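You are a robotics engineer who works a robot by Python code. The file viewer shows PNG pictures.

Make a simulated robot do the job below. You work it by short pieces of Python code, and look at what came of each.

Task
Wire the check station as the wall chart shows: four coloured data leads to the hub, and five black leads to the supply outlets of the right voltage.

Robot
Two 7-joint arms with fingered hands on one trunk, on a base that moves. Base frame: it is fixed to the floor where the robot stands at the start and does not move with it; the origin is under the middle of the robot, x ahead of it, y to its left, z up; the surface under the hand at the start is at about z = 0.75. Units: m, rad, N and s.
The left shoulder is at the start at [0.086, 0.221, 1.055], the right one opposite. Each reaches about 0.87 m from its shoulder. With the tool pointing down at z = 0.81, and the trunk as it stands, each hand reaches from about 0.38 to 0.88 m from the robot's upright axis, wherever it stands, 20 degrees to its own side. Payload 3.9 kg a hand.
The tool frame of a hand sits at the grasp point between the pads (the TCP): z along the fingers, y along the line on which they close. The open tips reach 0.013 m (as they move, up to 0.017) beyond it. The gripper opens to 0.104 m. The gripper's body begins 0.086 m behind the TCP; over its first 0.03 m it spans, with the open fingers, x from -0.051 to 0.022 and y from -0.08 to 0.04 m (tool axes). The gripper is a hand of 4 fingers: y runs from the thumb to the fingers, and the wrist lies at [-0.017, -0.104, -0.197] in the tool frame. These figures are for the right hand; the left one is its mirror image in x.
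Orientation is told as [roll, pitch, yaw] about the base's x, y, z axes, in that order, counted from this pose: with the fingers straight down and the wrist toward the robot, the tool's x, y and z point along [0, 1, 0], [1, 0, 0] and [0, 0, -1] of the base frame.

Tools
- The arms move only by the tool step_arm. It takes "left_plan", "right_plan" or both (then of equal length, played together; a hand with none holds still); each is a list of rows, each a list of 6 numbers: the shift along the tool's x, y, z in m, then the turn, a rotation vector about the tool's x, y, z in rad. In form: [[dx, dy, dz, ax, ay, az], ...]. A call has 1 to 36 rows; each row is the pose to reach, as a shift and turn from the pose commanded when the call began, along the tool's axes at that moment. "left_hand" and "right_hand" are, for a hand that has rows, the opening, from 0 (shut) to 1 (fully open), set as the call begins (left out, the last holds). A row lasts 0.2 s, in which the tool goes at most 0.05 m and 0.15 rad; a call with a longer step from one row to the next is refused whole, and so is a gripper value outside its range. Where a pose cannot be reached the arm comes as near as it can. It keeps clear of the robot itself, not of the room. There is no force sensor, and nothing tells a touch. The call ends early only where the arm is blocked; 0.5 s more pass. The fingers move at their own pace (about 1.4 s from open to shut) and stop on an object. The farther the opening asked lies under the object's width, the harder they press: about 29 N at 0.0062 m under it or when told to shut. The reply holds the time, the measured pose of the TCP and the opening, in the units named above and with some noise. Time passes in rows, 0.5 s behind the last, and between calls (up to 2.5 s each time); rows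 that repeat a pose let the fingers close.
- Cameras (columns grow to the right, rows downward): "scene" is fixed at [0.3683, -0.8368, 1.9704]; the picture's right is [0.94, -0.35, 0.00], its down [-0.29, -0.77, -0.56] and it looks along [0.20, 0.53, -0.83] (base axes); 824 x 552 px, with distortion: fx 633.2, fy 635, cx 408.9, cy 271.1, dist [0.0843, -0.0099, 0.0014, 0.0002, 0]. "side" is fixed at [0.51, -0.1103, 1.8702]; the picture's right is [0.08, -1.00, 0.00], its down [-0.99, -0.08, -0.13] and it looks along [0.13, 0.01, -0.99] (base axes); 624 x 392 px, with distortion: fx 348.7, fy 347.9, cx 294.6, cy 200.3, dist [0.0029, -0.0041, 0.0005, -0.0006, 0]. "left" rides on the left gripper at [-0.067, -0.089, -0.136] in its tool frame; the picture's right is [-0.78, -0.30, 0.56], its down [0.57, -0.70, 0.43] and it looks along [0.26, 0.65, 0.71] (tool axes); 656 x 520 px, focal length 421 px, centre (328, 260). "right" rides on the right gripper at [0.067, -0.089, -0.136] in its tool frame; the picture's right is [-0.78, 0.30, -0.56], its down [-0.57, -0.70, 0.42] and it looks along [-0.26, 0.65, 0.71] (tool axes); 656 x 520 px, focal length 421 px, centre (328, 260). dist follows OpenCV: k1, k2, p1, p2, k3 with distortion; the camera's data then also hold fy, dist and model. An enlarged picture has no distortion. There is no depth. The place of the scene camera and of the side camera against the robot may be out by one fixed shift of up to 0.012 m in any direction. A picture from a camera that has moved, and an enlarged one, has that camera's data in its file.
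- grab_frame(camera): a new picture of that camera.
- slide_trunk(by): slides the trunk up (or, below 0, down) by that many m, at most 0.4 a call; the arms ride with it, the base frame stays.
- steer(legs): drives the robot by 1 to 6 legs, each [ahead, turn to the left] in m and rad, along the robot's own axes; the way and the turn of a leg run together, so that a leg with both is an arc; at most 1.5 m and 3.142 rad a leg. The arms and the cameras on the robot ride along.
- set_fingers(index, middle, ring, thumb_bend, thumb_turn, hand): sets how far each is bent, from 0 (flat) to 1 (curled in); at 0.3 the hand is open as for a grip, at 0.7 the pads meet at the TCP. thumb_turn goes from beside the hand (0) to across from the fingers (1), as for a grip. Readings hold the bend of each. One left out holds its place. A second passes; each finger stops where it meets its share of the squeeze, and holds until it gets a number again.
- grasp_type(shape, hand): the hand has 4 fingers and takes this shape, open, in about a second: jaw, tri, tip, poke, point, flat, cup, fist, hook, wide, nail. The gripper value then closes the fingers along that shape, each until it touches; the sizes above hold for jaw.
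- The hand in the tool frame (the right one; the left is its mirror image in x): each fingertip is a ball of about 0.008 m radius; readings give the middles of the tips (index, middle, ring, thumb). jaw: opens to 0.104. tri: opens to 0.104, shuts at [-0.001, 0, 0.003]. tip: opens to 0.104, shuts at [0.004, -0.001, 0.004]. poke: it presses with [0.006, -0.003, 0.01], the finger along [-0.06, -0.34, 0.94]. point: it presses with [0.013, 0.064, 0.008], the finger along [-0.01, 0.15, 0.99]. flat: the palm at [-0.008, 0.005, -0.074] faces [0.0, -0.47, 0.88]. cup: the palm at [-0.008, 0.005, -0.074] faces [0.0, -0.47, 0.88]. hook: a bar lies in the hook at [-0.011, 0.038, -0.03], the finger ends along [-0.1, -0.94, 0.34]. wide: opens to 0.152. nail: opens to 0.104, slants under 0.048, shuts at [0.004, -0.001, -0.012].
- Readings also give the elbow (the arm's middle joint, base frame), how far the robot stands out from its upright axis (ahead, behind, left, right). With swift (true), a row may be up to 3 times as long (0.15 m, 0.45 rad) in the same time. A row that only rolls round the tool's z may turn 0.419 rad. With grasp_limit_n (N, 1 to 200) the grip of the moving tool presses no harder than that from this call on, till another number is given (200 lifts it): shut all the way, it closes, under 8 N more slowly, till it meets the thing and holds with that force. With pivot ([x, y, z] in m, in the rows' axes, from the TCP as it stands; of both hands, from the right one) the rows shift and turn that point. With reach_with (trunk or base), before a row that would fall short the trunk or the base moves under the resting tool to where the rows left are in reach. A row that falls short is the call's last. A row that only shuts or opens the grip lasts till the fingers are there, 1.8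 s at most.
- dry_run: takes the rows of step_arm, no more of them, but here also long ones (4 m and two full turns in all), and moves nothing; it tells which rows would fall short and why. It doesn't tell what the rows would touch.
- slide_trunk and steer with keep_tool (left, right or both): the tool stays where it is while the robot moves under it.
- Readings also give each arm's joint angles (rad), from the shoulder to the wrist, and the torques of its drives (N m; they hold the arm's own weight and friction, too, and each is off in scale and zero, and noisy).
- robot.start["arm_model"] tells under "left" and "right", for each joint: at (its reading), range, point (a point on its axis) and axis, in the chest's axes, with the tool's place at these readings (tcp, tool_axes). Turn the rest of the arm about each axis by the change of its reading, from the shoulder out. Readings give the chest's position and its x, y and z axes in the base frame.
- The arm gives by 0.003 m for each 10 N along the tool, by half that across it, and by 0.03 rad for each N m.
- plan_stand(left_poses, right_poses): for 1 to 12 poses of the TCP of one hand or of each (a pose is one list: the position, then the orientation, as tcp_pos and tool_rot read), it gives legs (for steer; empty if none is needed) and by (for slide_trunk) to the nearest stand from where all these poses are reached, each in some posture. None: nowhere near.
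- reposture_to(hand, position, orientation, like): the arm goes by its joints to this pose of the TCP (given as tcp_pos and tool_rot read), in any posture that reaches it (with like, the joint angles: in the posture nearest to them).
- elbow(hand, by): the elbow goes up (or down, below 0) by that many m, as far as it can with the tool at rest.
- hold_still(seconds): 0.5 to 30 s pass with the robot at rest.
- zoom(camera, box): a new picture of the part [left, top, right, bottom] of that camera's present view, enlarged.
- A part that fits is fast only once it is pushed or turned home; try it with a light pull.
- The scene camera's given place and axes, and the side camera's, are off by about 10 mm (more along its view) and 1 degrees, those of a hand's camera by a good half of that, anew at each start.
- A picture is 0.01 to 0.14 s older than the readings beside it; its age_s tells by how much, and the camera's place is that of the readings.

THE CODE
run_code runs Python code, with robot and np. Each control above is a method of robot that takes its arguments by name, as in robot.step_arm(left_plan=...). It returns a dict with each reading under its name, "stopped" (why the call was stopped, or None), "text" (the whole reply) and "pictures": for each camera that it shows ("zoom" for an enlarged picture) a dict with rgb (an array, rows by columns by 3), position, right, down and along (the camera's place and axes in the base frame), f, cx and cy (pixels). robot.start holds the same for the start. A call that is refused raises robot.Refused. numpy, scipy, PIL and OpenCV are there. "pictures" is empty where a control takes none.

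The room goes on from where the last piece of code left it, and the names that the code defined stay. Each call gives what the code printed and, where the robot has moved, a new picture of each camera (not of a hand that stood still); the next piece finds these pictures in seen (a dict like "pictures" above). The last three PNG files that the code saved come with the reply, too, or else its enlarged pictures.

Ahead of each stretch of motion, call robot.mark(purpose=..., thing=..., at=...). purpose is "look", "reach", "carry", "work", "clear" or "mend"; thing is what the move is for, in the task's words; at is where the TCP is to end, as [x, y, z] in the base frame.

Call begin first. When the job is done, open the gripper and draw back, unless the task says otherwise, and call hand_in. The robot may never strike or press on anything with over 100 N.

Request:
begin()

```text
The code runs in /workdir/runs/start0.
clock: 0.0
left_tcp_pos: [0.5723, 0.2014, 1.0381]
left_tool_rot: [0.0, 0.002, 0.002]
left_width: 0.1038
left_shape: jaw
left_bend: [0.3, 0.3, 0.3, 0.3, 0.98]
left_fingertips: [[-0.0122, 0.059, 0.0026], [0.011, 0.0596, 0.0037], [0.0351, 0.0607, 0.0001], [-0.0001, -0.0595, 0.0014]]
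left_joint angles: [0.932, 0.815, -0.26, 2.047, 0.88, -1.969, 0.798]
left_joint torques: [16.54, 4.95, 6.42, 0.49, -0.8, 0.61, 0.01]
left_elbow: [0.3106, 0.389, 0.9728]
right_tcp_pos: [0.5478, -0.2042, 1.0569]
right_tool_rot: [0.0, 0.0, -0.003]
right_width: 0.1038
right_shape: jaw
right_bend: [0.3, 0.3, 0.3, 0.3, 0.98]
right_fingertips: [[0.0119, 0.0587, 0.0027], [-0.011, 0.0599, 0.0041], [-0.035, 0.0585, -0.0004], [0.0004, -0.0597, 0.0006]]
right_joint angles: [1.433, 1.513, -0.918, 2.176, 1.447, -1.436, 1.047]
right_joint torques: [11.22, 3.4, 8.06, -2.67, -1.35, 0.25, -0.01]
right_elbow: [0.2166, -0.4668, 1.1428]
trunk travel left (down, up): [-0.5, 0.44]
robot x, y, heading: [0.0008, -0.0005, -0.006]
stands out: [0.65, 0.235, 0.467, 0.536]
chest position: [-0.0006, 0.0003, 1.0472]
chest axes: [[1.0, 0.0, -0.0002], [0.0, 1.0, 0.0], [0.0002, 0.0, 1.0]]
at 0 s; pictures: scene, right, left, side
```

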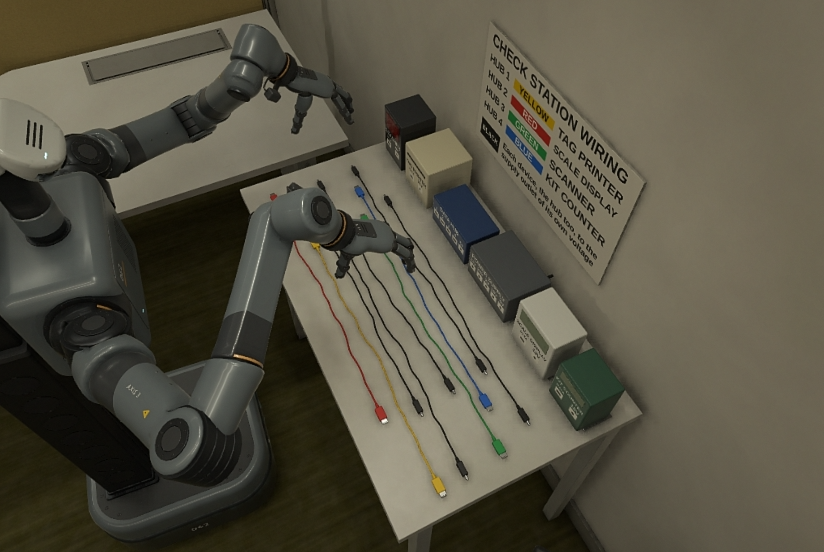

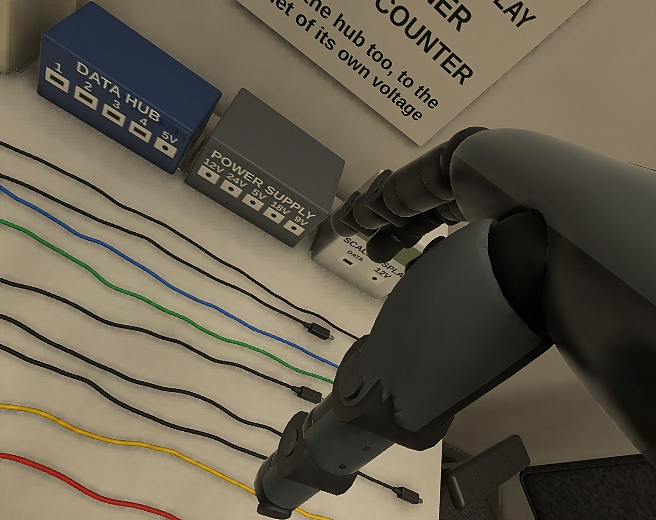

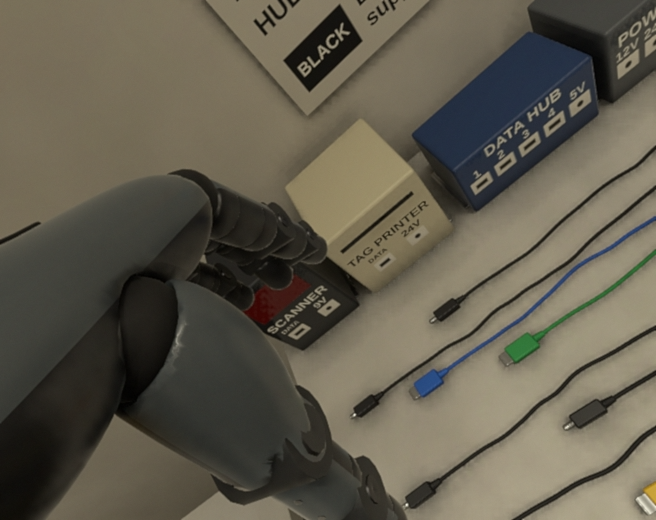

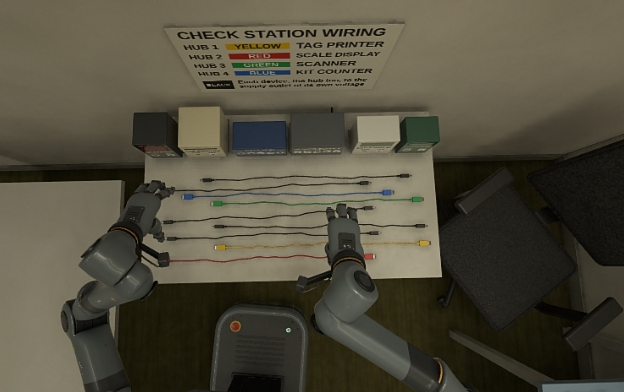

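```python
import numpy as np, cv2, json
from PIL import Image
print(robot.start.keys())
for k,v in robot.start['pictures'].items():
    print(k,{a:(b if a!='rgb' else b.shape) for a,b in v.items()})
print(robot.start['arm_model'])
def save(p,name): Image.fromarray(p['rgb'] if isinstance(p,dict) else p).save(name)
r=robot.zoom(camera='side',box=[120,90,290,200]); z1=r['pictures']['zoom']; print({a:(b if a!='rgb' else b.shape) for a,b in z1.items()})
r=robot.zoom(camera='side',box=[280,90,450,200]); z2=r['pictures']['zoom']
r=robot.zoom(camera='side',box=[140,160,450,290]); z3=r['pictures']['zoom']
print(r['text'])
```

```text
dict_keys(['stopped', 'text', 'clock', 'left_tcp_pos', 'left_tool_rot', 'left_width', 'left_shape', 'left_bend', 'left_fingertips', 'left_joint angles', 'left_joint torques', 'left_elbow', 'right_tcp_pos', 'right_tool_rot', 'right_width', 'right_shape', 'right_bend', 'right_fingertips', 'right_joint angles', 'right_joint torques', 'right_elbow', 'trunk travel left (down, up)', 'robot x, y, heading', 'stands out', 'chest position', 'chest axes', 'pictures', 'arm_model'])
scene {'position': array([ 0.3683, -0.8368,  1.9704]), 'right': array([ 0.9378, -0.3473,  0.    ]), 'down': array([-0.2869, -0.7746, -0.5636]), 'along': array([ 0.1957,  0.5285, -0.8261]), 'f': 633.2, 'cx': 408.9, 'cy': 271.1, 'fy': 635.0, 'dist': array([ 0.0843, -0.0099,  0.0014,  0.0002,  0.    ]), 'model': 'radial', 'age_s': 0.048, 'rgb': (552, 824, 3)}
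right {'position': array([ 0.4594, -0.138 ,  1.1921]), 'right': array([ 0.294 , -0.7766,  0.5571]), 'down': array([-0.7021, -0.571 , -0.4254]), 'along': array([ 0.6486, -0.2661, -0.7131]), 'f': 421.2, 'cx': 328.0, 'cy': 260.0, 'age_s': 0.036, 'rgb': (520, 656, 3)}
left {'position': array([0.4835, 0.1335, 1.1747]), 'right': array([-0.2961, -0.7759, -0.557 ]), 'down': array([-0.7021,  0.5722, -0.4238]), 'along': array([ 0.6476,  0.2655, -0.7142]), 'f': 421.2, 'cx': 328.0, 'cy': 260.0, 'age_s': 0.047, 'rgb': (520, 656, 3)}
side {'position': array([ 0.51  , -0.1103,  1.8702]), 'right': array([ 0.0786, -0.9969,  0.    ]), 'down': array([-0.9882, -0.0779, -0.1322]), 'along': array([ 0.1318,  0.0104, -0.9912]), 'f': 348.7, 'cx': 294.6, 'cy': 200.3, 'fy': 347.9, 'dist': array([ 0.0029, -0.0041,  0.0005, -0.0006,  0.    ]), 'model': 'radial', 'age_s': 0.02, 'rgb': (392, 624, 3)}
{'left': {'at': [0.93131, 0.81489, -0.25953, 2.04745, 0.87895, -1.96838, 0.79831], 'range': [[-1.15192, 2.96706], [-0.40143, 2.56563], [-2.56563, 2.56563], [0.03491, 2.51327], [-2.86234, 2.86234], [-2.00713, 2.00713], [-3.00197, 3.00197]], 'point': [[0.0698, 0.1536, 0.0001], [0.0863, 0.2206, 0.008], [0.1469, 0.2747, -0.0224], [0.3085, 0.3885, -0.0754], [0.367, 0.3273, -0.0005], [0.4675, 0.2174, 0.1874], [0.5006, 0.2174, 0.1435]], 'axis': [[0.0001, -0.9553, -0.2955], [0.5966, -0.2371, 0.7667], [-0.6985, -0.6239, 0.3506], [0.2288, -0.6588, -0.7166], [-0.282, 0.6598, -0.6966], [-0.5715, -0.6987, -0.4304], [-0.6013, -0.0003, 0.799]], 'slides': [False, False, False, False, False, False, False], 'tcp': [0.5718, 0.2007, -0.0092], 'tool_axes': [[-0.001, 1.0, -0.0004], [1.0, 0.001, -0.0007], [-0.0007, -0.0004, -1.0]]}, 'right': {'at': [1.43222, 1.51268, -0.91874, 2.17712, 1.44601, -1.43693, 1.04755], 'range': [[-1.15192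, 2.96706], [-0.40143, 2.56563], [-2.56563, 2.56563], [0.03491, 2.51327], [-2.86234, 2.86234], [-2.00713, 2.00713], [-3.00197, 3.00197]], 'point': [[0.0698, -0.1535, 0.0001], [0.0902, -0.2178, 0.017], [0.1203, -0.2967, 0.037], [0.215, -0.4684, 0.0954], [0.2894, -0.39, 0.1287], [0.4425, -0.2221, 0.2053], [0.4756, -0.2221, 0.1614]], 'axis': [[-0.0001, -0.9553, 0.2955], [-0.138, -0.2927, -0.9462], [0.3471, -0.909, 0.2306], [-0.4533, 0.0526, 0.8898], [0.4769, 0.8577, 0.1922], [0.6908, -0.501, 0.5214], [0.6023, -0.0004, -0.7983]], 'slides': [False, False, False, False, False, False, False], 'tcp': [0.5471, -0.2054, 0.0089], 'tool_axes': [[0.0014, 1.0, 0.0005], [1.0, -0.0014, 0.0006], [0.0006, 0.0005, -1.0]]}}
{'position': array([ 0.51  , -0.1103,  1.8702]), 'right': array([ 0.0786, -0.9969,  0.    ]), 'down': array([-0.9882, -0.0779, -0.1322]), 'along': array([ 0.1318,  0.0104, -0.9912]), 'f': 1228.5, 'cx': 627.2, 'cy': 389.5, 'age_s': 0.02, 'rgb': (388, 624, 3)}
2.01 times; it has an f, cx and cy of its own
at 0 s; pictures: 002_zoom.png, 003_zoom.png, 004_zoom.png
```

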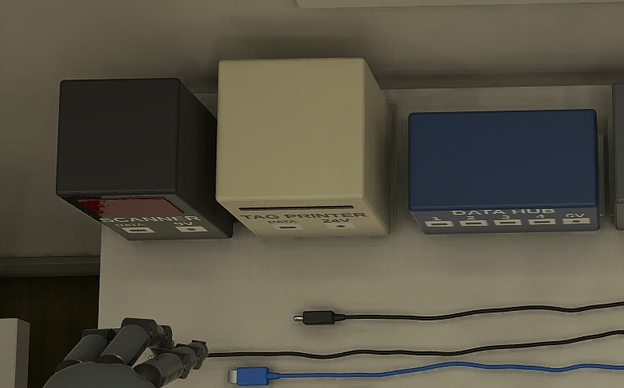

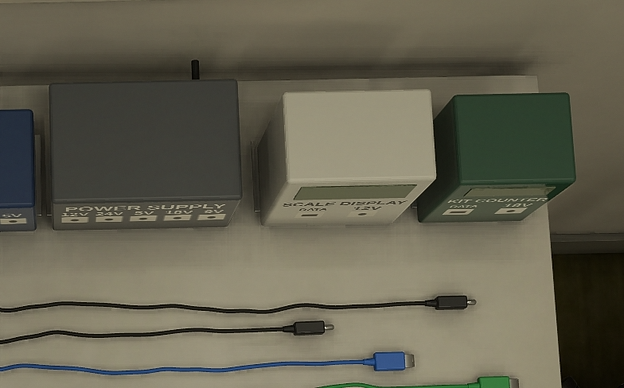

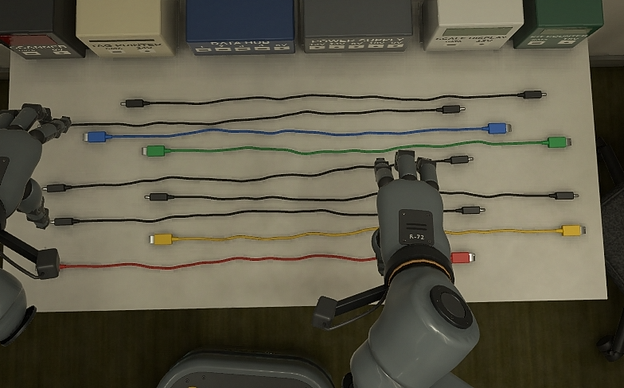

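```python
def zoom(cam,box):
    r=robot.zoom(camera=cam,box=[int(b) for b in box]); return r['pictures']['zoom']
za=zoom('scene',[470,10,660,290])
zb=zoom('right',[20,20,340,260])
zc=zoom('left',[240,190,480,370])
```

```text
at 0 s; pictures: 005_zoom.png, 006_zoom.png, 007_zoom.png
```

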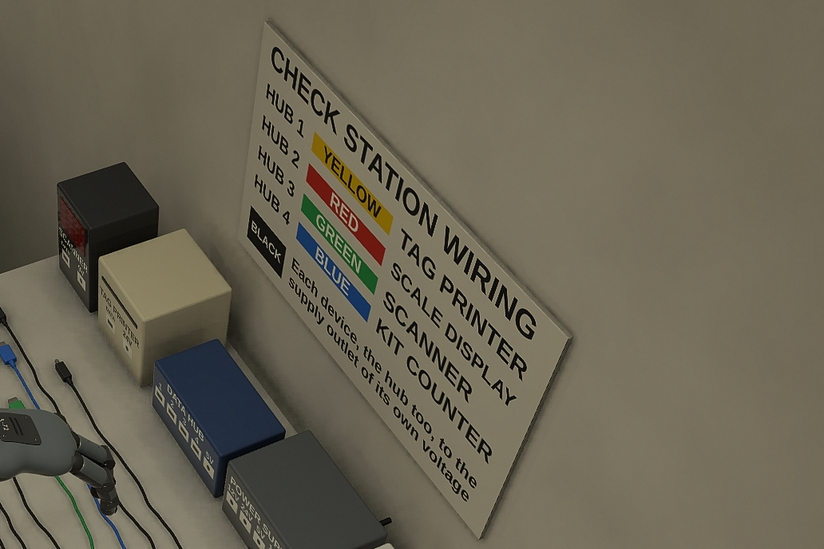

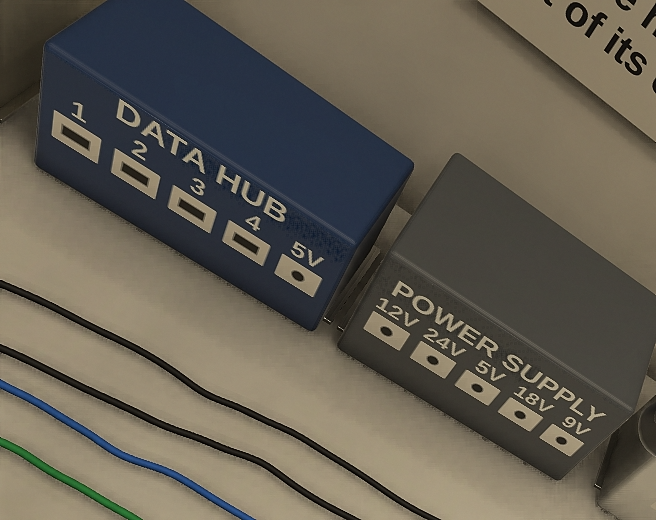

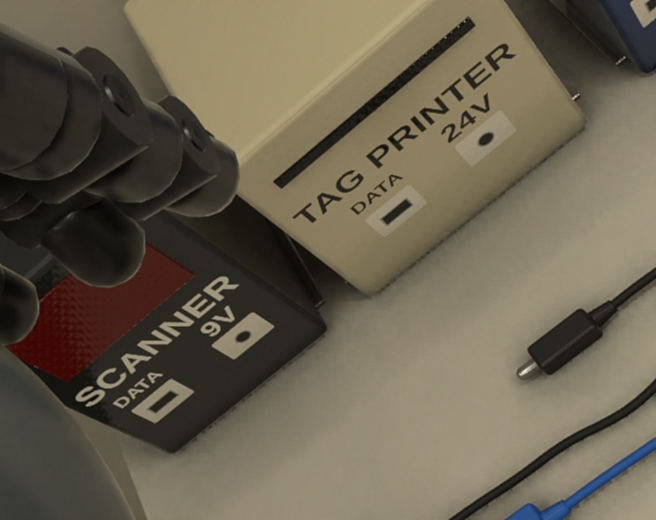

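```python
zd=zoom('left',[400,290,560,410])
ze=zoom('scene',[400,390,540,510])
zf=zoom('scene',[500,290,640,440])
```

```text
at 0 s; pictures: 008_zoom.png, 009_zoom.png, 010_zoom.png
```

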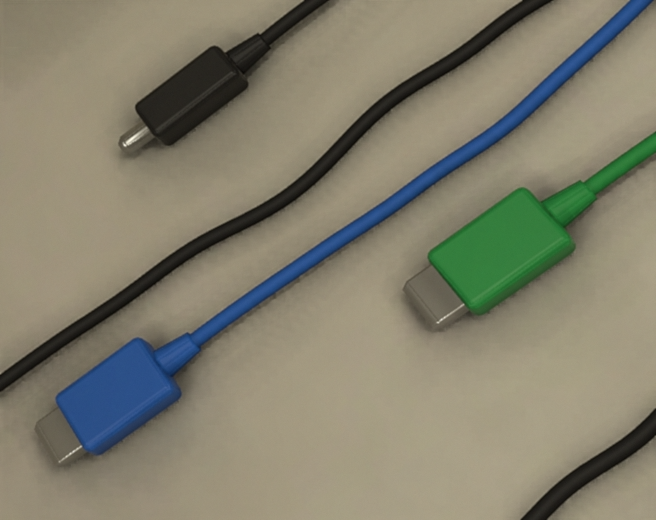

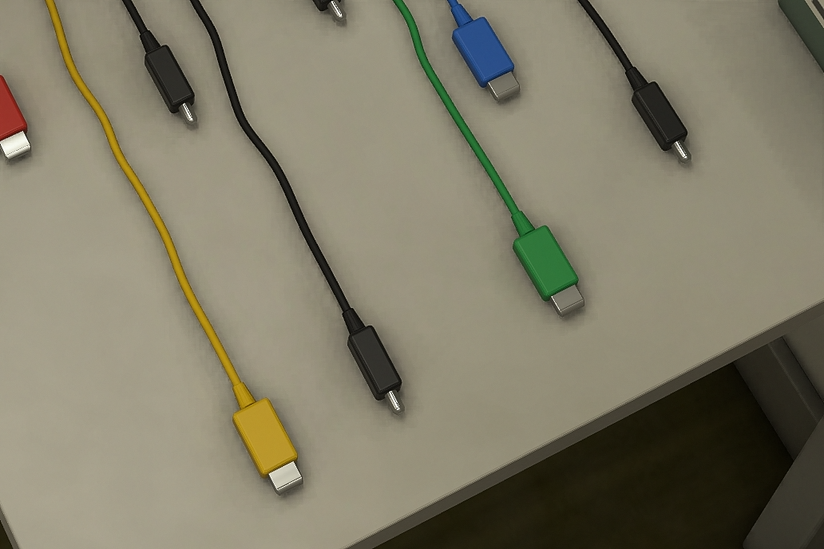

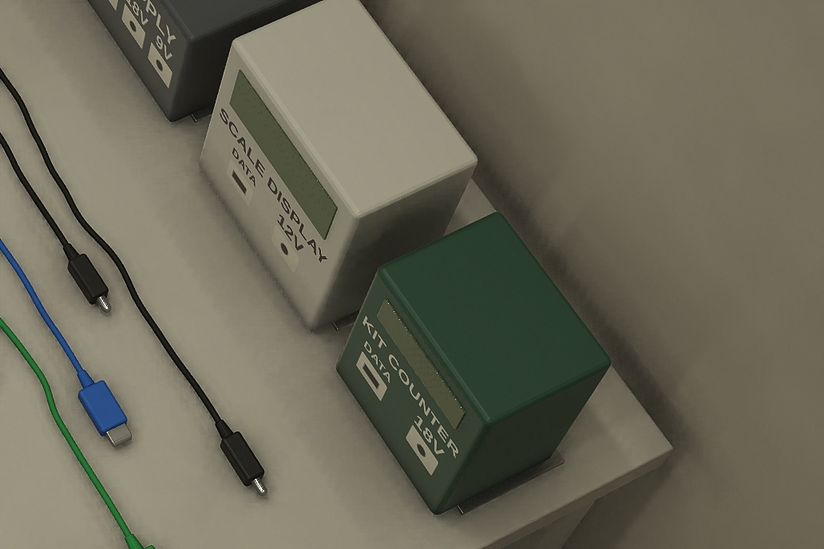

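```python
from scipy.spatial.transform import Rotation as Rot
from scipy.optimize import least_squares
np.set_printoptions(precision=4,suppress=True,linewidth=160)
def camR(p):
    M=np.array([p['right'],p['down'],p['along']],float)
    u,s,vt=np.linalg.svd(M); return u@vt   # world->cam
def ray(p,uv):
    u,v=uv
    if 'dist' in p:
        K=np.array([[p['f'],0,p['cx']],[0,p.get('fy',p['f']),p['cy']],[0,0,1.]])
        x,y=cv2.undistortPoints(np.array([[[u,v]]],float),K,np.array(p['dist']))[0,0]
    else: x,y=(u-p['cx'])/p['f'],(v-p['cy'])/p['f']
    d=camR(p).T@np.array([x,y,1.]); return np.array(p['position'],float),d/np.linalg.norm(d)
def proj(p,X):
    X=np.atleast_2d(np.array(X,float)); c=(X-np.array(p['position']))@camR(p).T
    x,y=c[:,0]/c[:,2],c[:,1]/c[:,2]
    if 'dist' in p:
        k1,k2,p1,p2,k3=p['dist']; r2=x*x+y*y; k=1+k1*r2+k2*r2*r2+k3*r2**3
        x,y=x*k+2*p1*x*y+p2*(r2+2*x*x), y*k+p1*(r2+2*y*y)+2*p2*x*y
    return np.stack([p['f']*x+p['cx'],p.get('fy',p['f'])*y+p['cy']],1)
def hit(p,uv,axis,val):
    o,d=ray(p,uv); return o+d*(val-o[axis])/d[axis]
def tri(obs):
    A=np.zeros((3,3));b=np.zeros(3)
    rs=[ray(p,uv) for p,uv in obs]
    for o,d in rs:
        M=np.eye(3)-np.outer(d,d);A+=M;b+=M@o
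    X=np.linalg.solve(A,b)
    return X,np.array([np.linalg.norm(np.cross(X-o,d)) for o,d in rs])
P0=robot.start['pictures']
L,Rr,S,C=P0['left'],P0['right'],P0['side'],P0['scene']
print('hub1',tri([(L,(481,184)),(Rr,(57,80))]))
print('hub5',tri([(L,(581,102)),(Rr,(165,146))]))
print('hub1',tri([(L,(481,184)),(zb,(75,137)),(z1,(437,223))]))
print('hub5',tri([(L,(581,102)),(zb,(297,276)),(z1,(577,221))]))
print('ps12',tri([(L,(627,64)),(zb,(386,331)),(z2,(75,220))]))
print('ps9',tri([(zb,(561,440)),(z2,(211,217)),(zf,(159,66))]))
print('blueL',tri([(zd,(118,393)),(z1,(252,374))]))
for n,uv in dict(k1L=(134,103),k1R=(531,95),k2R=(451,109),blueL=(97,136),blueR=(497,128),gL=(156,151),gR=(557,143),k3L=(57,188),k3R=(460,160),k4L=(159,197),k4R=(565,196),k5L=(63,222),k5R=(471,210),yL=(163,239),yR=(572,230),rR=(461,257)).items():
    print(n,hit(z3,uv,2,0.76))
```

```text
hub1 (array([0.7974, 0.0776, 0.7878]), array([0.0054, 0.0054]))
hub5 (array([ 0.8048, -0.0462,  0.7947]), array([0.0064, 0.0064]))
hub1 (array([0.7924, 0.0792, 0.7928]), array([0.0046, 0.0071, 0.0048]))
hub5 (array([ 0.8022, -0.045 ,  0.7961]), array([0.0052, 0.0065, 0.003 ]))
ps12 (array([ 0.8083, -0.0993,  0.7952]), array([0.0055, 0.0073, 0.0027]))
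ps9 (array([ 0.8177, -0.2261,  0.7889]), array([0.0135, 0.0077, 0.0185]))
blueL (array([0.6444, 0.2419, 0.758 ]), array([0.0027, 0.0027]))
k1L [0.7022 0.1901 0.76  ]
k1R [ 0.7655 -0.4456  0.76  ]
k2R [ 0.7325 -0.3184  0.76  ]
blueL [0.6443 0.2431 0.76  ]
blueR [ 0.7074 -0.3934  0.76  ]
gL [0.6276 0.1465 0.76  ]
gR [ 0.6907 -0.4899  0.76  ]
k3L [0.5567 0.2963 0.76  ]
k3R [ 0.6513 -0.337   0.76  ]
k4L [0.5552 0.1339 0.76  ]
k4R [ 0.6072 -0.5052  0.76  ]
k5L [0.5043 0.2801 0.76  ]
k5R [ 0.5735 -0.3583  0.76  ]
yL [0.4903 0.1206 0.76  ]
yR [ 0.5547 -0.5178  0.76  ]
rR [ 0.4992 -0.3463  0.76  ]
at 0 s; pictures: none, as the robot has not moved
```

```python
DIM={'left':(656,520),'right':(656,520),'scene':(824,552),'side':(624,392)}
def zat(cam,uv,k=6):
    W,H=DIM[cam]; w,h=W/k,H/k
    l=min(max(uv[0]-w/2,0),W-w); t=min(max(uv[1]-h/2,0),H-h)
    return zoom(cam,[round(l),round(t),round(l+w),round(t+h)])
a1=zat('right',(85,95)); a2=zat('right',(175,150)); a3=zat('right',(262,200))
for a in (a1,a2,a3): print(a['f'],a['cx'],a['cy'],a['rgb'].shape,a['position'],a['along'])
```

```text
2512.1 1777.2 1244.0 (520, 656, 3) [ 0.4594 -0.138   1.1921] [ 0.6486 -0.2661 -0.7131]
2512.1 1240.4 916.0 (520, 656, 3) [ 0.4594 -0.138   1.1921] [ 0.6486 -0.2661 -0.7131]
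2512.1 721.6 617.8 (520, 656, 3) [ 0.4594 -0.138   1.1921] [ 0.6486 -0.2661 -0.7131]
at 0 s; pictures: 011_zoom.png, 012_zoom.png, 013_zoom.png
```

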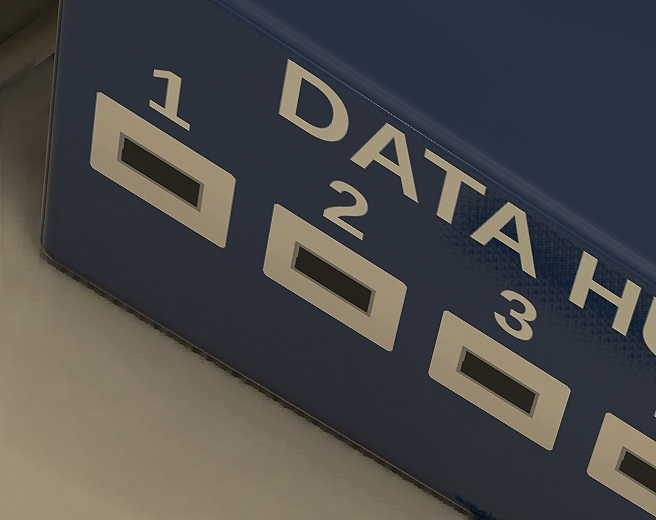

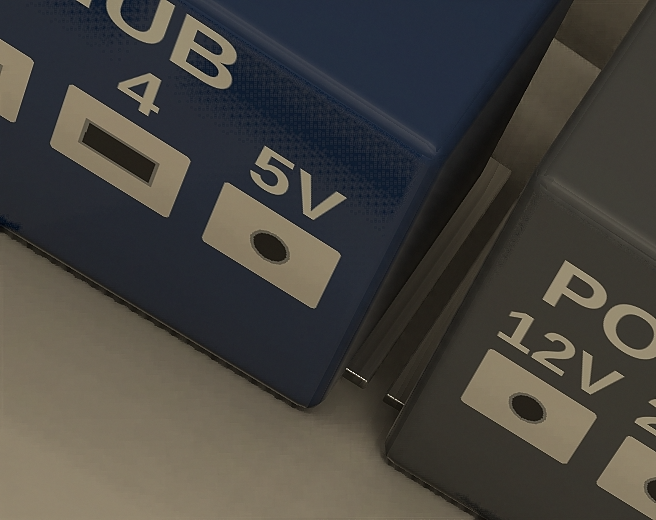

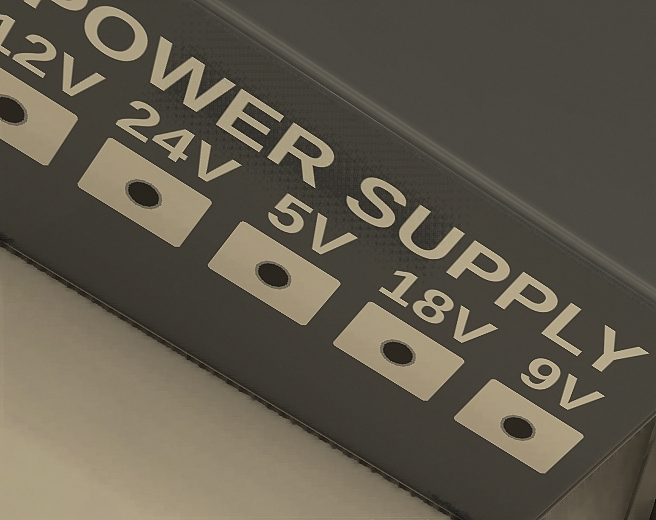

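```python
from scipy import ndimage as ndi
def gray(p): return (p['rgb'] if isinstance(p,dict) else p).astype(np.float32).mean(2)
def darkblob(p,uv,rad=25):
    g=cv2.GaussianBlur(gray(p),(0,0),0.7)
    u,v=int(round(uv[0])),int(round(uv[1]))
    y0,y1,x0,x1=max(v-rad,0),min(v+rad+1,g.shape[0]),max(u-rad,0),min(u+rad+1,g.shape[1])
    w=g[y0:y1,x0:x1]
    hi=np.percentile(w,92); lo=np.percentile(w,0.5); th=(hi+lo)/2
    lab,n=ndi.label(w<th)
    best=None
    for i in range(1,n+1):
        m=lab==i
        if m[0].any() or m[-1].any() or m[:,0].any() or m[:,-1].any() or m.sum()<6: continue
        c=ndi.center_of_mass(m); d=np.hypot(c[1]+x0-uv[0],c[0]+y0-uv[1])
        if best is None or d<best[0]: best=(d,(c[1]+x0,c[0]+y0),m.sum())
    return best
rough={ 'left':dict(scD=(299,331),scP=(329,307),prD=(385,261),prP=(417,236),h1=(481,184),h2=(506,163),h3=(530,143),h4=(555,122),hP=(581,102),p12=(627,64)),
 'right':dict(h1=(57,80),h2=(86,98),h3=(114,115),h4=(140,131),hP=(165,146),p12=(210,172),p24=(232,186),p5=(254,200),p18=(275,213),p9=(295,225),sdD=(348,262),sdP=(375,278))}
def z2full(z,full,uv):
    o,d=ray(z,uv); return tuple(proj(full,o+d)[0])
rough['side']={k:z2full(z1,S,uv) for k,uv in dict(scD=(139,230),scP=(191,229),prD=(288,228),prP=(341,227),h1=(437,223),h2=(473,223),h3=(507,222),h4=(542,221),hP=(577,221)).items()}
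rough['side'].update({k:z2full(z2,S,uv) for k,uv in dict(p12=(75,220),p24=(109,219),p5=(143,218),p18=(177,218),p9=(211,217),sdD=(310,215),sdP=(361,214),kcD=(459,212),kcP=(511,211)).items()})
rough['scene']={k:z2full(zf,C,uv) for k,uv in dict(p18=(133,29),p9=(159,66),sdD=(239,183),sdP=(284,249),kcD=(371,377),kcP=(422,450)).items()}
rough['scene'].update({k:z2full(za,C,uv) for k,uv in dict(scD=(67,256),scP=(83,280),prD=(111,324),prP=(128,348),h1=(161,396),h2=(173,413),h3=(185,430),h4=(197,447),hP=(209,465),p12=(233,498),p24=(245,516),p5=(258,534)).items()})
OBS0=[];tiles=[]
for cam,dd in rough.items():
    for k,uv in dd.items():
        z=zat(cam,uv); o,d=ray(P0[cam],uv); q=proj(z,o+d)[0]
        rad={'left':70,'right':70,'side':25,'scene':35}[cam]
        b=darkblob(z,q,rad)
        im=z['rgb'].copy()
        if b: cv2.drawMarker(im,(int(round(b[1][0])),int(round(b[1][1]))),(255,0,0),cv2.MARKER_CROSS,6,1); OBS0.append((cam,k,z,b[1]))
        t=cv2.getRectSubPix(im,(2*rad,2*rad),tuple(map(float,q))); t=cv2.resize(t,(110,110)); cv2.putText(t,cam[:2]+k,(2,12),0,0.45,(255,255,0)); tiles.append(t)
def sheet(tiles,n=10):
    tiles=list(tiles)
    while len(tiles)%n: tiles.append(np.zeros_like(tiles[0]))
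    return np.vstack([np.hstack(tiles[i:i+n]) for i in range(0,len(tiles),n)])
save(sheet(tiles),'t.png')
```

```text
at 0 s; pictures: t.png
```

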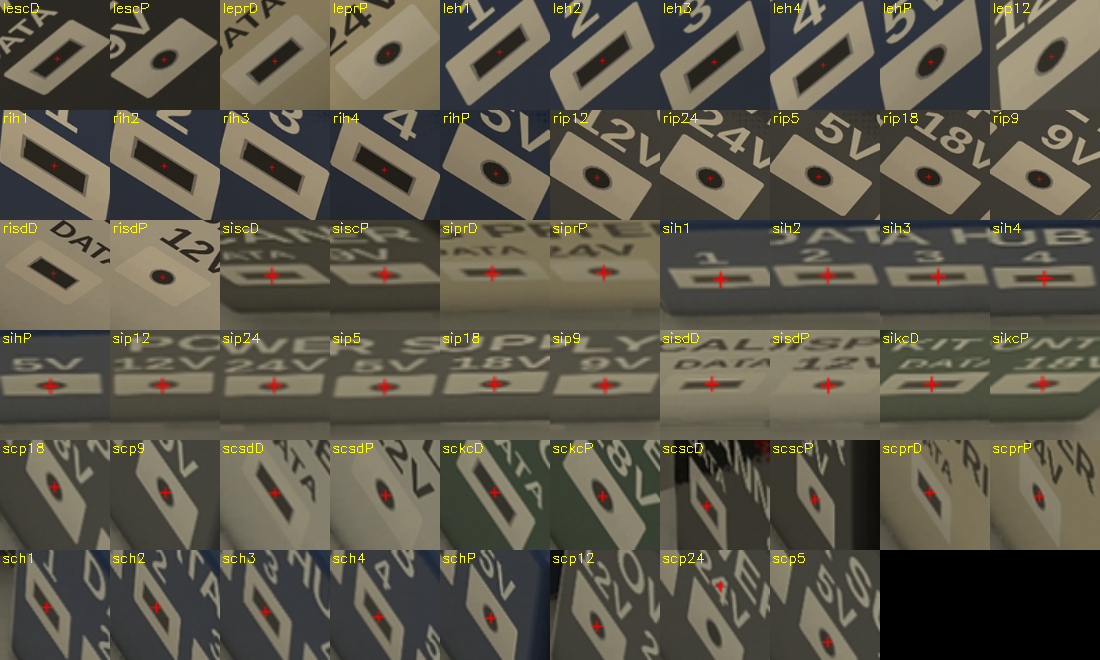

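```python
OBS0=[o for o in OBS0 if not (o[0]=='scene' and o[1]=='p24')]
b1=zat('left',(521,349)); b2=zat('left',(588,413)); b3=zat('right',(318,331))
```

```text
at 0 s; pictures: 072_zoom.png, 073_zoom.png, 074_zoom.png
```

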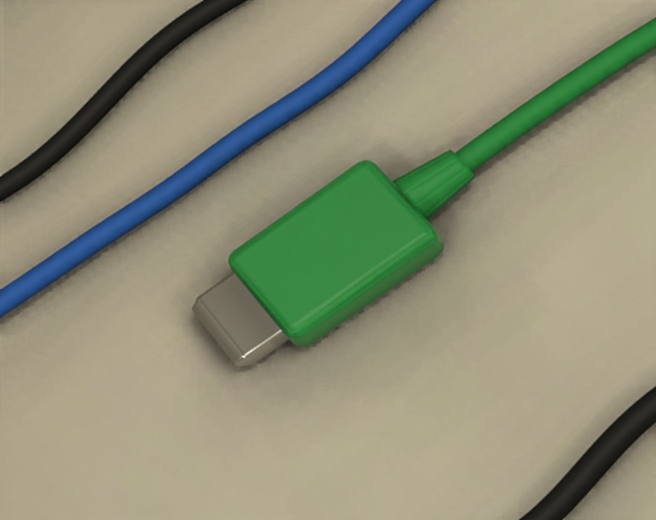

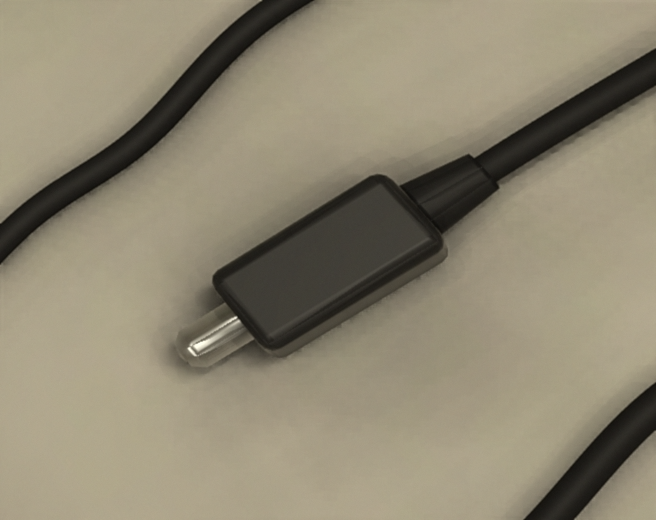

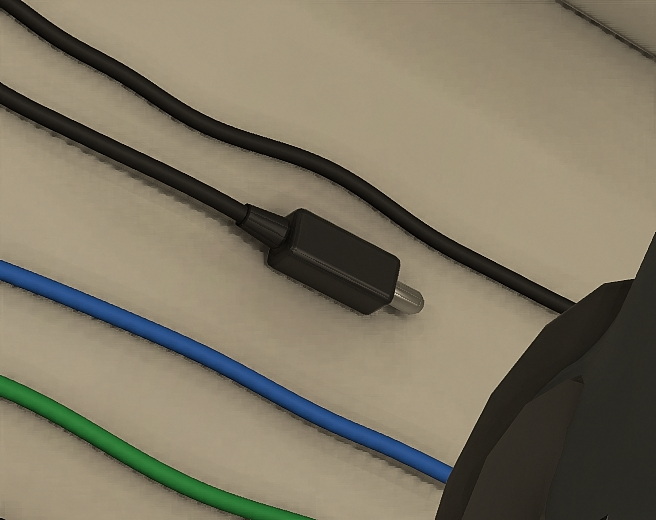

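```python
from scipy.spatial import ConvexHull
from skimage import measure
```

```text
Traceback (most recent call last):
  File "code8", line 3, in <module>
    from skimage import measure
ModuleNotFoundError: No module named 'skimage'
at 0 s; pictures: none, as the robot has not moved
```

```python
# plug frame: origin body centre, x towards nose, y across width, z up
DIMS={'U':dict(L=.030,W=.021,H=.012,r=.002,nl=.010,nw=.015,nh=.005,nr=.001,bl=.012,b0=.004,b1=.0027),
      'B':dict(L=.030,W=.014,H=.012,r=.002,nl=.010,nw=.006,nh=.006,nr=.003,bl=.012,b0=.004,b1=.0027)}
def boxpts(x0,x1,hw,hh): return np.array([[x,y,z] for x in (x0,x1) for y in(-hw,hw) for z in (-hh,hh)])
def parts(D):
    r=D['r'];nr=min(D['nr'],D['nh']/2-1e-5,D['nw']/2-1e-5)
    body=(boxpts(-D['L']/2+r,D['L']/2-r,D['W']/2-r,D['H']/2-r),np.full(8,r))
    nose=(boxpts(D['L']/2,D['L']/2+D['nl']-nr,D['nw']/2-nr,D['nh']/2-nr),np.full(8,nr))
    boot=(np.array([[-D['L']/2-.001,0,0],[-D['L']/2-D['bl']+.001,0,0]]),np.array([D['b0'],D['b1']]))
    return [body,nose,boot]
def depth(p,X): return ((np.atleast_2d(X)-p['position'])@camR(p).T)[:,2]
def samples(p,Rm,t,D,step=4.):
    ps=parts(D);polys=[];S=[]
    for pi,(pts,rad) in enumerate(ps):
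        W=pts@Rm.T+t; uv=proj(p,W); rp=p['f']*rad/depth(p,W)
        an=np.linspace(0,2*np.pi,48,endpoint=False); N=np.stack([np.cos(an),np.sin(an)],1)
        polys.append(cv2.convexHull((uv[:,None]+N[None]*rp[:,None,None]).reshape(-1,2).astype(np.float32)))
        if pi==2: hv=[0,1]
        else: hv=list(ConvexHull(uv+np.random.RandomState(0).randn(*uv.shape)*1e-3).vertices)
        ns=[]
        for a,b in zip(hv,hv[1:]+hv[:1]):
            e=uv[b]-uv[a];l=np.linalg.norm(e)+1e-9;n=np.array([e[1],-e[0]])/l; ns.append(n)
            m=int(l/step)
            for s in (np.arange(m)+.5)/max(m,1): S.append((pi,a,b,s,n))
        if pi<2:
            for i,a in enumerate(hv):
                a0=np.arctan2(*ns[i-1][::-1]);a1=np.arctan2(*ns[i][::-1]);da=(a1-a0)%(2*np.pi)
                if da>np.pi+.2: continue
                m=int(da*rp[a]/step)
                for s in (np.arange(m)+.5)/max(m,1): S.append((pi,a,a,0,np.array([np.cos(a0+s*da),np.sin(a0+s*da)])))
    arr=dict(pi=np.array([s[0] for s in S]),a=np.array([s[1] for s in S]),b=np.array([s[2] for s in S]),s=np.array([s[3] for s in S]),n=np.array([s[4] for s in S]))
    q=predict(p,Rm,t,D,arr)
    keep=np.array([all(cv2.pointPolygonTest(polys[j],tuple(map(float,x)),True)<-1.5 for j in range(3) if j!=pi) for x,pi in zip(q,arr['pi'])])
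    # leave out where the cord leaves the boot
    H,W_=p['rgb'].shape[:2]; keep&=(q[:,0]>8)&(q[:,0]<W_-8)&(q[:,1]>8)&(q[:,1]<H-8)
    return {k:v[keep] for k,v in arr.items()},polys
def predict(p,Rm,t,D,A):
    ps=parts(D); pts=np.vstack([x[0] for x in ps]); rad=np.hstack([x[1] for x in ps]); off=np.array([0,8,16])[A['pi']]
    s=A['s'][:,None]; P=pts[off+A['a']]*(1-s)+pts[off+A['b']]*s; r=rad[off+A['a']]*(1-A['s'])+rad[off+A['b']]*A['s']
    W=P@Rm.T+t; return proj(p,W)+A['n']*(p['f']*r/depth(p,W))[:,None]
def feat(p):
    if '_f' not in p:
        im=cv2.GaussianBlur(p['rgb'].astype(np.float32),(0,0),0.8); p['_f']=np.sqrt(im+4)
    return p['_f']
def search(p,q,n,rng):
    ts=np.arange(-rng-1,rng+1.01,.5); pts=q[:,None]+n[:,None]*ts[None,:,None]
    v=cv2.remap(feat(p),pts[...,0].astype(np.float32),pts[...,1].astype(np.float32),cv2.INTER_LINEAR,borderMode=cv2.BORDER_REPLICATE)
    g=np.linalg.norm(v[:,2:]-v[:,:-2],axis=2); tt=ts[1:-1]
    gw=g*np.exp(-.5*(tt/(rng*.9))**2)[None]
    i=np.clip(gw.argmax(1),1,len(tt)-2); k=np.arange(len(q)); a,b,c=g[k,i-1],g[k,i],g[k,i+1]
    d=np.clip(.5*(a-c)/np.minimum(a-2*b+c,-1e-6),-1,1)
    return q+n*(tt[i]+.5*d)[:,None],b
def fit(views,posefn,x0,rngs_mm=(2.5,1.5,1,.6,.6),prior=None,wpart=(1,.5,.5),maskfn=None):
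    x=np.array(x0,float)
    for rm in rngs_mm:
        data=[]
        for vi,p in enumerate(views):
            Rm,t,D=posefn(x,vi); sc=p['f']/depth(p,t)[0]/1000
            A,_=samples(p,Rm,t,D,step=max(2.,sc*.7)); q=predict(p,Rm,t,D,A); tg,st=search(p,q,A['n'],max(rm*sc,2.))
            w=np.clip(st/.5,0,1)*np.array(wpart)[A['pi']]
            if maskfn is not None: w=w*maskfn(vi,q,A)
            data.append((A,tg,w,sc))
        def res(x):
            o=[]
            for vi,(p,(A,tg,w,sc)) in enumerate(zip(views,data)):
                Rm,t,D=posefn(x,vi); o.append(w*((predict(p,Rm,t,D,A)-tg)*A['n']).sum(1)/np.sqrt(sc*3))
            if prior: o.append(prior(x))
            return np.hstack(o)
        sol=least_squares(res,x,loss='cauchy',f_scale=max(.15,rm*.25),x_scale='jac'); x=sol.x
    return x,np.median(np.abs(sol.fun))
def overlay(p,Rm,t,D,size=220,mm=70,col=(255,0,255)):
    c=proj(p,t)[0]; sc=p['f']/depth(p,t)[0]/1000; k=size/(mm*sc)
    M=np.array([[k,0,size/2-k*c[0]],[0,k,size/2-k*c[1]]]); im=cv2.warpAffine(p['rgb'],M,(size,size),flags=cv2.INTER_CUBIC if k>1 else cv2.INTER_AREA)
    _,polys=samples(p,Rm,t,D)
    for po in polys: cv2.polylines(im,[np.round((po[:,0]*k+M[:,2])*16).astype(np.int32)],True,col,1,cv2.LINE_AA,4)
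    return im
def Rz(a): return Rot.from_euler('z',a).as_matrix()
plug0={}
for n,uv in dict(k1L=(134,103),k1R=(531,95),k2R=(451,109),bL=(97,136),bR=(497,128),gL=(156,151),gR=(557,143),k3L=(57,188),k3R=(460,160),k4L=(159,197),k4R=(565,196),k5L=(63,222),k5R=(471,210),yL=(163,239),yR=(572,230),rR=(461,257)).items():
    plug0[n]=('side',z2full(z3,S,uv))
pv={'side':{k:v[1] for k,v in plug0.items()},
 'left':dict(k1L=(447,309),k2L=(366,405),bL=(428,383),gL=(521,348),k3L=(421,495),k4L=(588,413)),
 'right':dict(k2R=(318,331),k3R=(308,394),k5R=(407,495)),
 'scene':dict(k1L=(388,200),k2L=(355,171),bL=(360,191),k1R=(523,415),k2R=(481,366),bR=(485,400),gR=(499,448),k3R=(449,385),k4R=(461,468),k5R=(417,406),yR=(438,484),rR=(381,413))}
ZT=0.75;PV=[];tiles=[]
for cam,dd in pv.items():
    for k,uv in dd.items():
        z=zat(cam,uv); typ='B' if k[0]=='k' else 'U'; X=hit(P0[cam],uv,2,ZT+.006)
        yaw=np.radians(5.5+(90 if k[-1]=='L' else -90))
        pf=lambda x,vi:(Rz(x[2]),np.array([x[0],x[1],ZT+.006]),DIMS[typ])
        x,e=fit([z],pf,[X[0],X[1],yaw],rngs_mm=(4,3,2,1.5,1,1))
        PV.append([cam,k,z,x]); t=overlay(z,*pf(x,0),size=160); cv2.putText(t,cam[:2]+k,(2,12),0,0.45,(255,255,0)); tiles.append(t)
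save(sheet(tiles,8),'t.png')
```

```text
at 0 s; pictures: t.png
```

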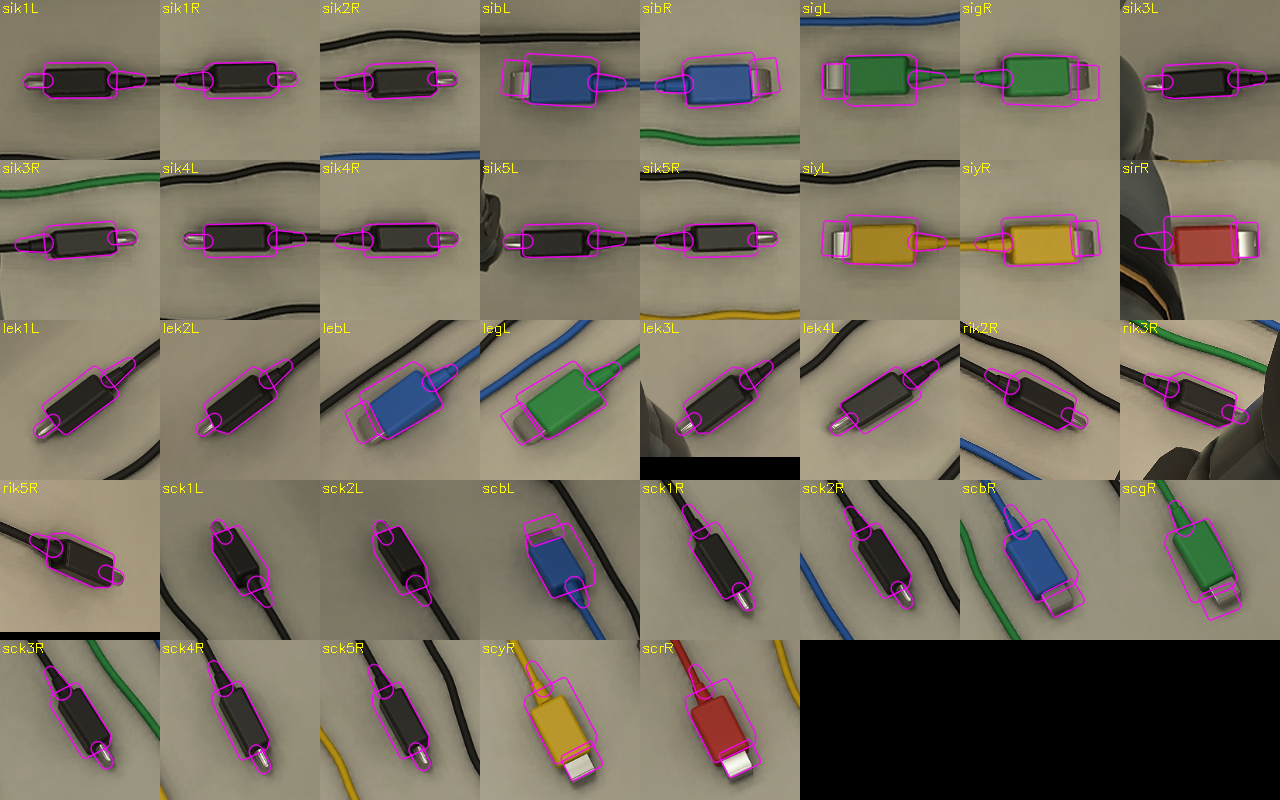

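```python
DIMS['U'].update(L=.027,W=.017,H=.009,r=.0015,nl=.008,nw=.012,nh=.0045,bl=.010,b0=.0034,b1=.0024)
DIMS['B'].update(L=.027,W=.012,H=.011,r=.0015,nl=.009,nw=.0052,nh=.0052,nr=.0026,bl=.010,b0=.0034,b1=.0024)
def fitdims(typ,keys):
    idx=[i for i,v in enumerate(PV) if (v[1][0]=='k')==(typ=='B')]
    views=[PV[i][2] for i in idx]
    x0=np.hstack([[DIMS[typ][k] for k in keys]]+[PV[i][3] for i in idx]); nk=len(keys)
    def pf(x,vi):
        D=dict(DIMS[typ]); D.update(zip(keys,x[:nk]))
        if typ=='B': D['nh']=D['nw']; D['nr']=D['nw']/2
        a=x[nk+3*vi:nk+3*vi+3]; return Rz(a[2]),np.array([a[0],a[1],ZT+.006]),D
    x,e=fit(views,pf,x0,rngs_mm=(3,2,1.5,1,.7))
    DIMS[typ]=pf(x,0)[2]
    for j,i in enumerate(idx): PV[i][3]=x[nk+3*j:nk+3*j+3]
    print(typ,e,{k:round(v*1000,2) for k,v in DIMS[typ].items()})
import time;t0=time.time()
fitdims('U',['L','W','H','nl','nw','nh','b0','b1']); fitdims('B',['L','W','H','nl','nw','b0','b1']);print(time.time()-t0)
tiles=[]
for cam,k,z,x in PV:
    t=overlay(z,Rz(x[2]),np.array([x[0],x[1],ZT+.006]),DIMS['B' if k[0]=='k' else 'U'],size=160,mm=55); cv2.putText(t,cam[:2]+k,(2,12),0,0.45,(255,255,0)); tiles.append(t)
save(sheet(tiles,8),'t.png')
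```

```text
U 0.07267194448144353 {'L': np.float64(27.21), 'W': np.float64(16.68), 'H': np.float64(8.34), 'r': 1.5, 'nl': np.float64(7.21), 'nw': np.float64(11.2), 'nh': np.float64(5.42), 'nr': 1.0, 'bl': 10.0, 'b0': np.float64(3.71), 'b1': np.float64(2.79)}
B 0.0592035877173641 {'L': np.float64(27.25), 'W': np.float64(11.49), 'H': np.float64(10.79), 'r': 1.5, 'nl': np.float64(7.72), 'nw': np.float64(1.55), 'nh': np.float64(1.55), 'nr': np.float64(0.78), 'bl': 10.0, 'b0': np.float64(3.68), 'b1': np.float64(2.74)}
42.274173736572266
at 0 s; pictures: t.png
```

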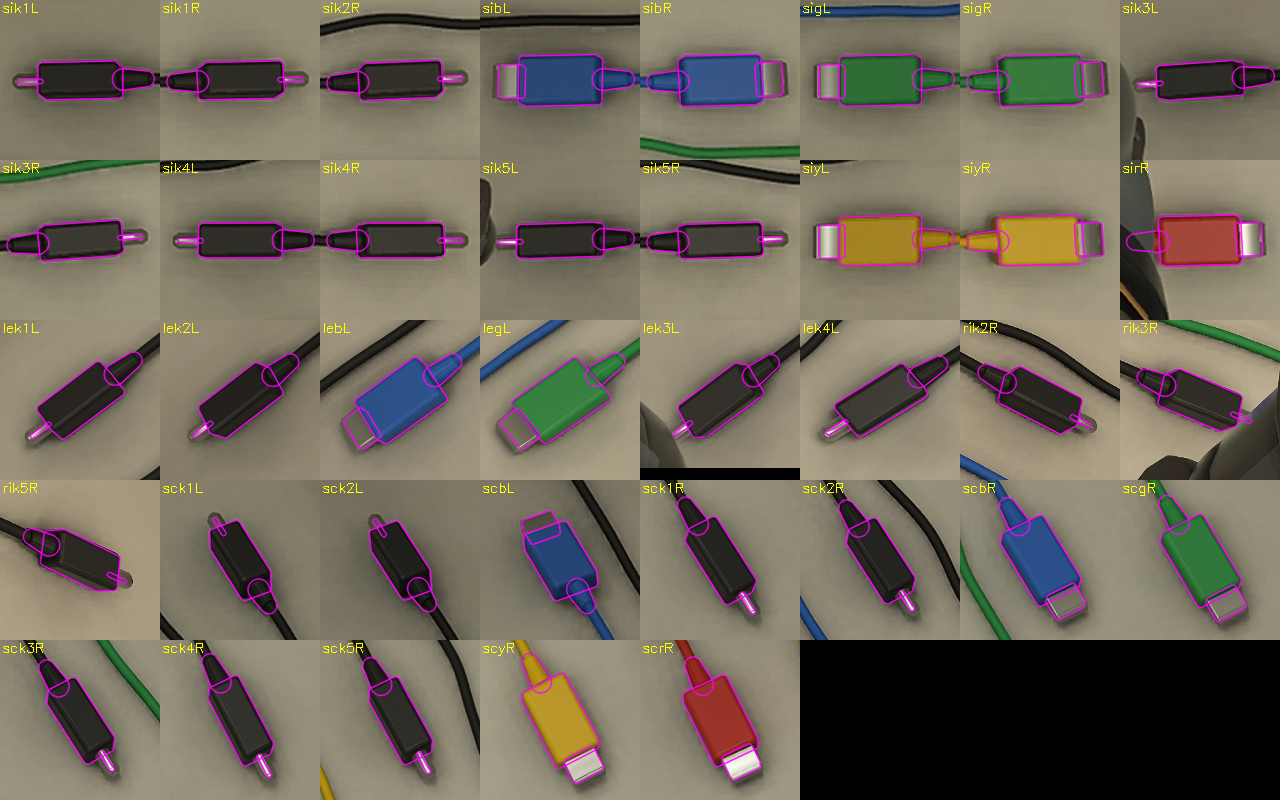

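```python
DIMS['U'].update(L=.027,W=.0165,H=.0083,nl=.0085,nw=.012,nh=.0045,nr=.001)
DIMS['B'].update(L=.027,W=.0112,H=.011,nl=.009,nw=.005,nh=.005,nr=.0025)
OBS=[(c,k,z,np.array(uv)) for c,k,z,uv in OBS0]+[(c,k,z,proj(z,[x[0],x[1],ZT+.006])[0]) for c,k,z,x in PV]
CAL={c:np.zeros(6) for c in DIM}   # shift (camera axes), turn (camera axes)
def cal(p,cam,c=None):
    c=CAL[cam] if c is None else c
    Rc=camR(p); q={k:v for k,v in p.items()}
    R2=Rot.from_rotvec(c[3:]).as_matrix().T@Rc
    q['position']=np.array(p['position'])+Rc.T@c[:3]; q['right'],q['down'],q['along']=R2; return q
cams=list(DIM)
def runBA(OBS,extra=None,verbose=True):
    from collections import Counter
    cnt=Counter(o[1] for o in OBS); names=[k for k in cnt if cnt[k]>=2]; ob=[o for o in OBS if o[1] in names]
    X0=np.array([tri([(cal(z,c),uv) for c,kk,z,uv in ob if kk==k])[0] for k in names])
    x0=np.hstack([CAL[c] for c in cams]+[X0.ravel()])
    pre=[(cams.index(c),names.index(k),camR(z),np.array(z['position']),z['f'],np.array([z['cx'],z['cy']]),uv) for c,k,z,uv in ob]
    ci=np.array([a[0] for a in pre]);ni=np.array([a[1] for a in pre]);Rs=np.array([a[2] for a in pre]);Ps=np.array([a[3] for a in pre]);nuv=np.array([(a[6]-a[5])/a[4] for a in pre])
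    def res(x):
        cc=x[:24].reshape(4,6);X=x[24:].reshape(-1,3)
        v=np.einsum('nij,nj->ni',Rs,X[ni]-Ps)-cc[ci,:3]; v=Rot.from_rotvec(cc[ci,3:]).inv().apply(v)
        r=(v[:,:2]/v[:,2:]-nuv)*v[:,2:]/0.0002
        pr=[cc[i]/(np.array([.0035]*3+[.006]*3) if c in('left','right') else np.array([.008,.008,.012]+[.012]*3)) for i,c in enumerate(cams)]
        return np.hstack([r.ravel()]+pr+([extra(cc,dict(zip(names,X)))] if extra else []))
    s=least_squares(res,x0,loss='soft_l1',f_scale=2.,x_scale='jac')
    for i,c in enumerate(cams): CAL[c]=s.x[6*i:6*i+6]
    if verbose: print('rms mm',np.sqrt(np.mean(s.fun[:2*len(ob)]**2))*.2,'max',np.abs(s.fun[:2*len(ob)]).max()*.2); print(CAL)
    return dict(zip(names,s.x[24:].reshape(-1,3)))
def extra0(cc,X):
    zs=np.array([X[k][2]-(.0055 if k[0]=='k' else .0042) for k in X if k[-1] in 'LR'])
    return np.hstack([(zs-zs.mean())/.0004,[(zs.mean()-.75)/.005]])
PT=runBA(OBS,extra0)
for k,v in PT.items(): print(k,v)
```

```text
rms mm 0.061625153778918286 max 0.456357282560471
{'left': array([ 0.2036, -0.1206, -0.0532, -0.0001,  0.0001, -0.0002]), 'right': array([-0.0404, -0.0076,  0.0313,  0.0002,  0.0001,  0.0004]), 'scene': array([-0.1519, -0.1294,  1.0696, -0.0001,  0.0002,  0.0015]), 'side': array([-0.0027,  0.1299,  0.7009,  0.0001, -0.0013, -0.0015])}
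scD [ 0.4766 -0.1052  1.1462]
scP [ 0.4767 -0.1057  1.1462]
prD [ 0.4768 -0.1067  1.1461]
prP [ 0.4768 -0.1072  1.1461]
h1 [ 0.4769 -0.1082  1.1461]
h2 [ 0.477  -0.1086  1.1461]
h3 [ 0.477  -0.1089  1.1461]
h4 [ 0.477  -0.1093  1.1461]
hP [ 0.4771 -0.1096  1.1461]
p12 [ 0.4771 -0.1102  1.1461]
p24 [ 0.4772 -0.1106  1.1461]
p5 [ 0.4772 -0.1109  1.1461]
p18 [ 0.4773 -0.1113  1.1461]
p9 [ 0.4773 -0.1116  1.1461]
sdD [ 0.4774 -0.1126  1.1461]
sdP [ 0.4775 -0.1131  1.1461]
kcD [ 0.4776 -0.1141  1.1461]
kcP [ 0.4776 -0.1147  1.1461]
k1L [ 0.4758 -0.1071  1.146 ]
k1R [ 0.4766 -0.1142  1.1461]
k2R [ 0.4762 -0.1127  1.1459]
bL [ 0.4754 -0.1062  1.1454]
bR [ 0.4761 -0.1136  1.1453]
gL [ 0.4752 -0.1074  1.1452]
gR [ 0.4759 -0.1147  1.1453]
k3L [ 0.4742 -0.106   1.1463]
k3R [ 0.4753 -0.1129  1.1459]
k4L [ 0.4742 -0.1077  1.1463]
k4R [ 0.4749 -0.1148  1.146 ]
k5R [ 0.4744 -0.1134  1.1467]
yR [ 0.4743 -0.115   1.1453]
rR [ 0.4736 -0.113   1.1453]
k2L [ 0.4753 -0.1058  1.1462]
at 0 s; pictures: none, as the robot has not moved
```

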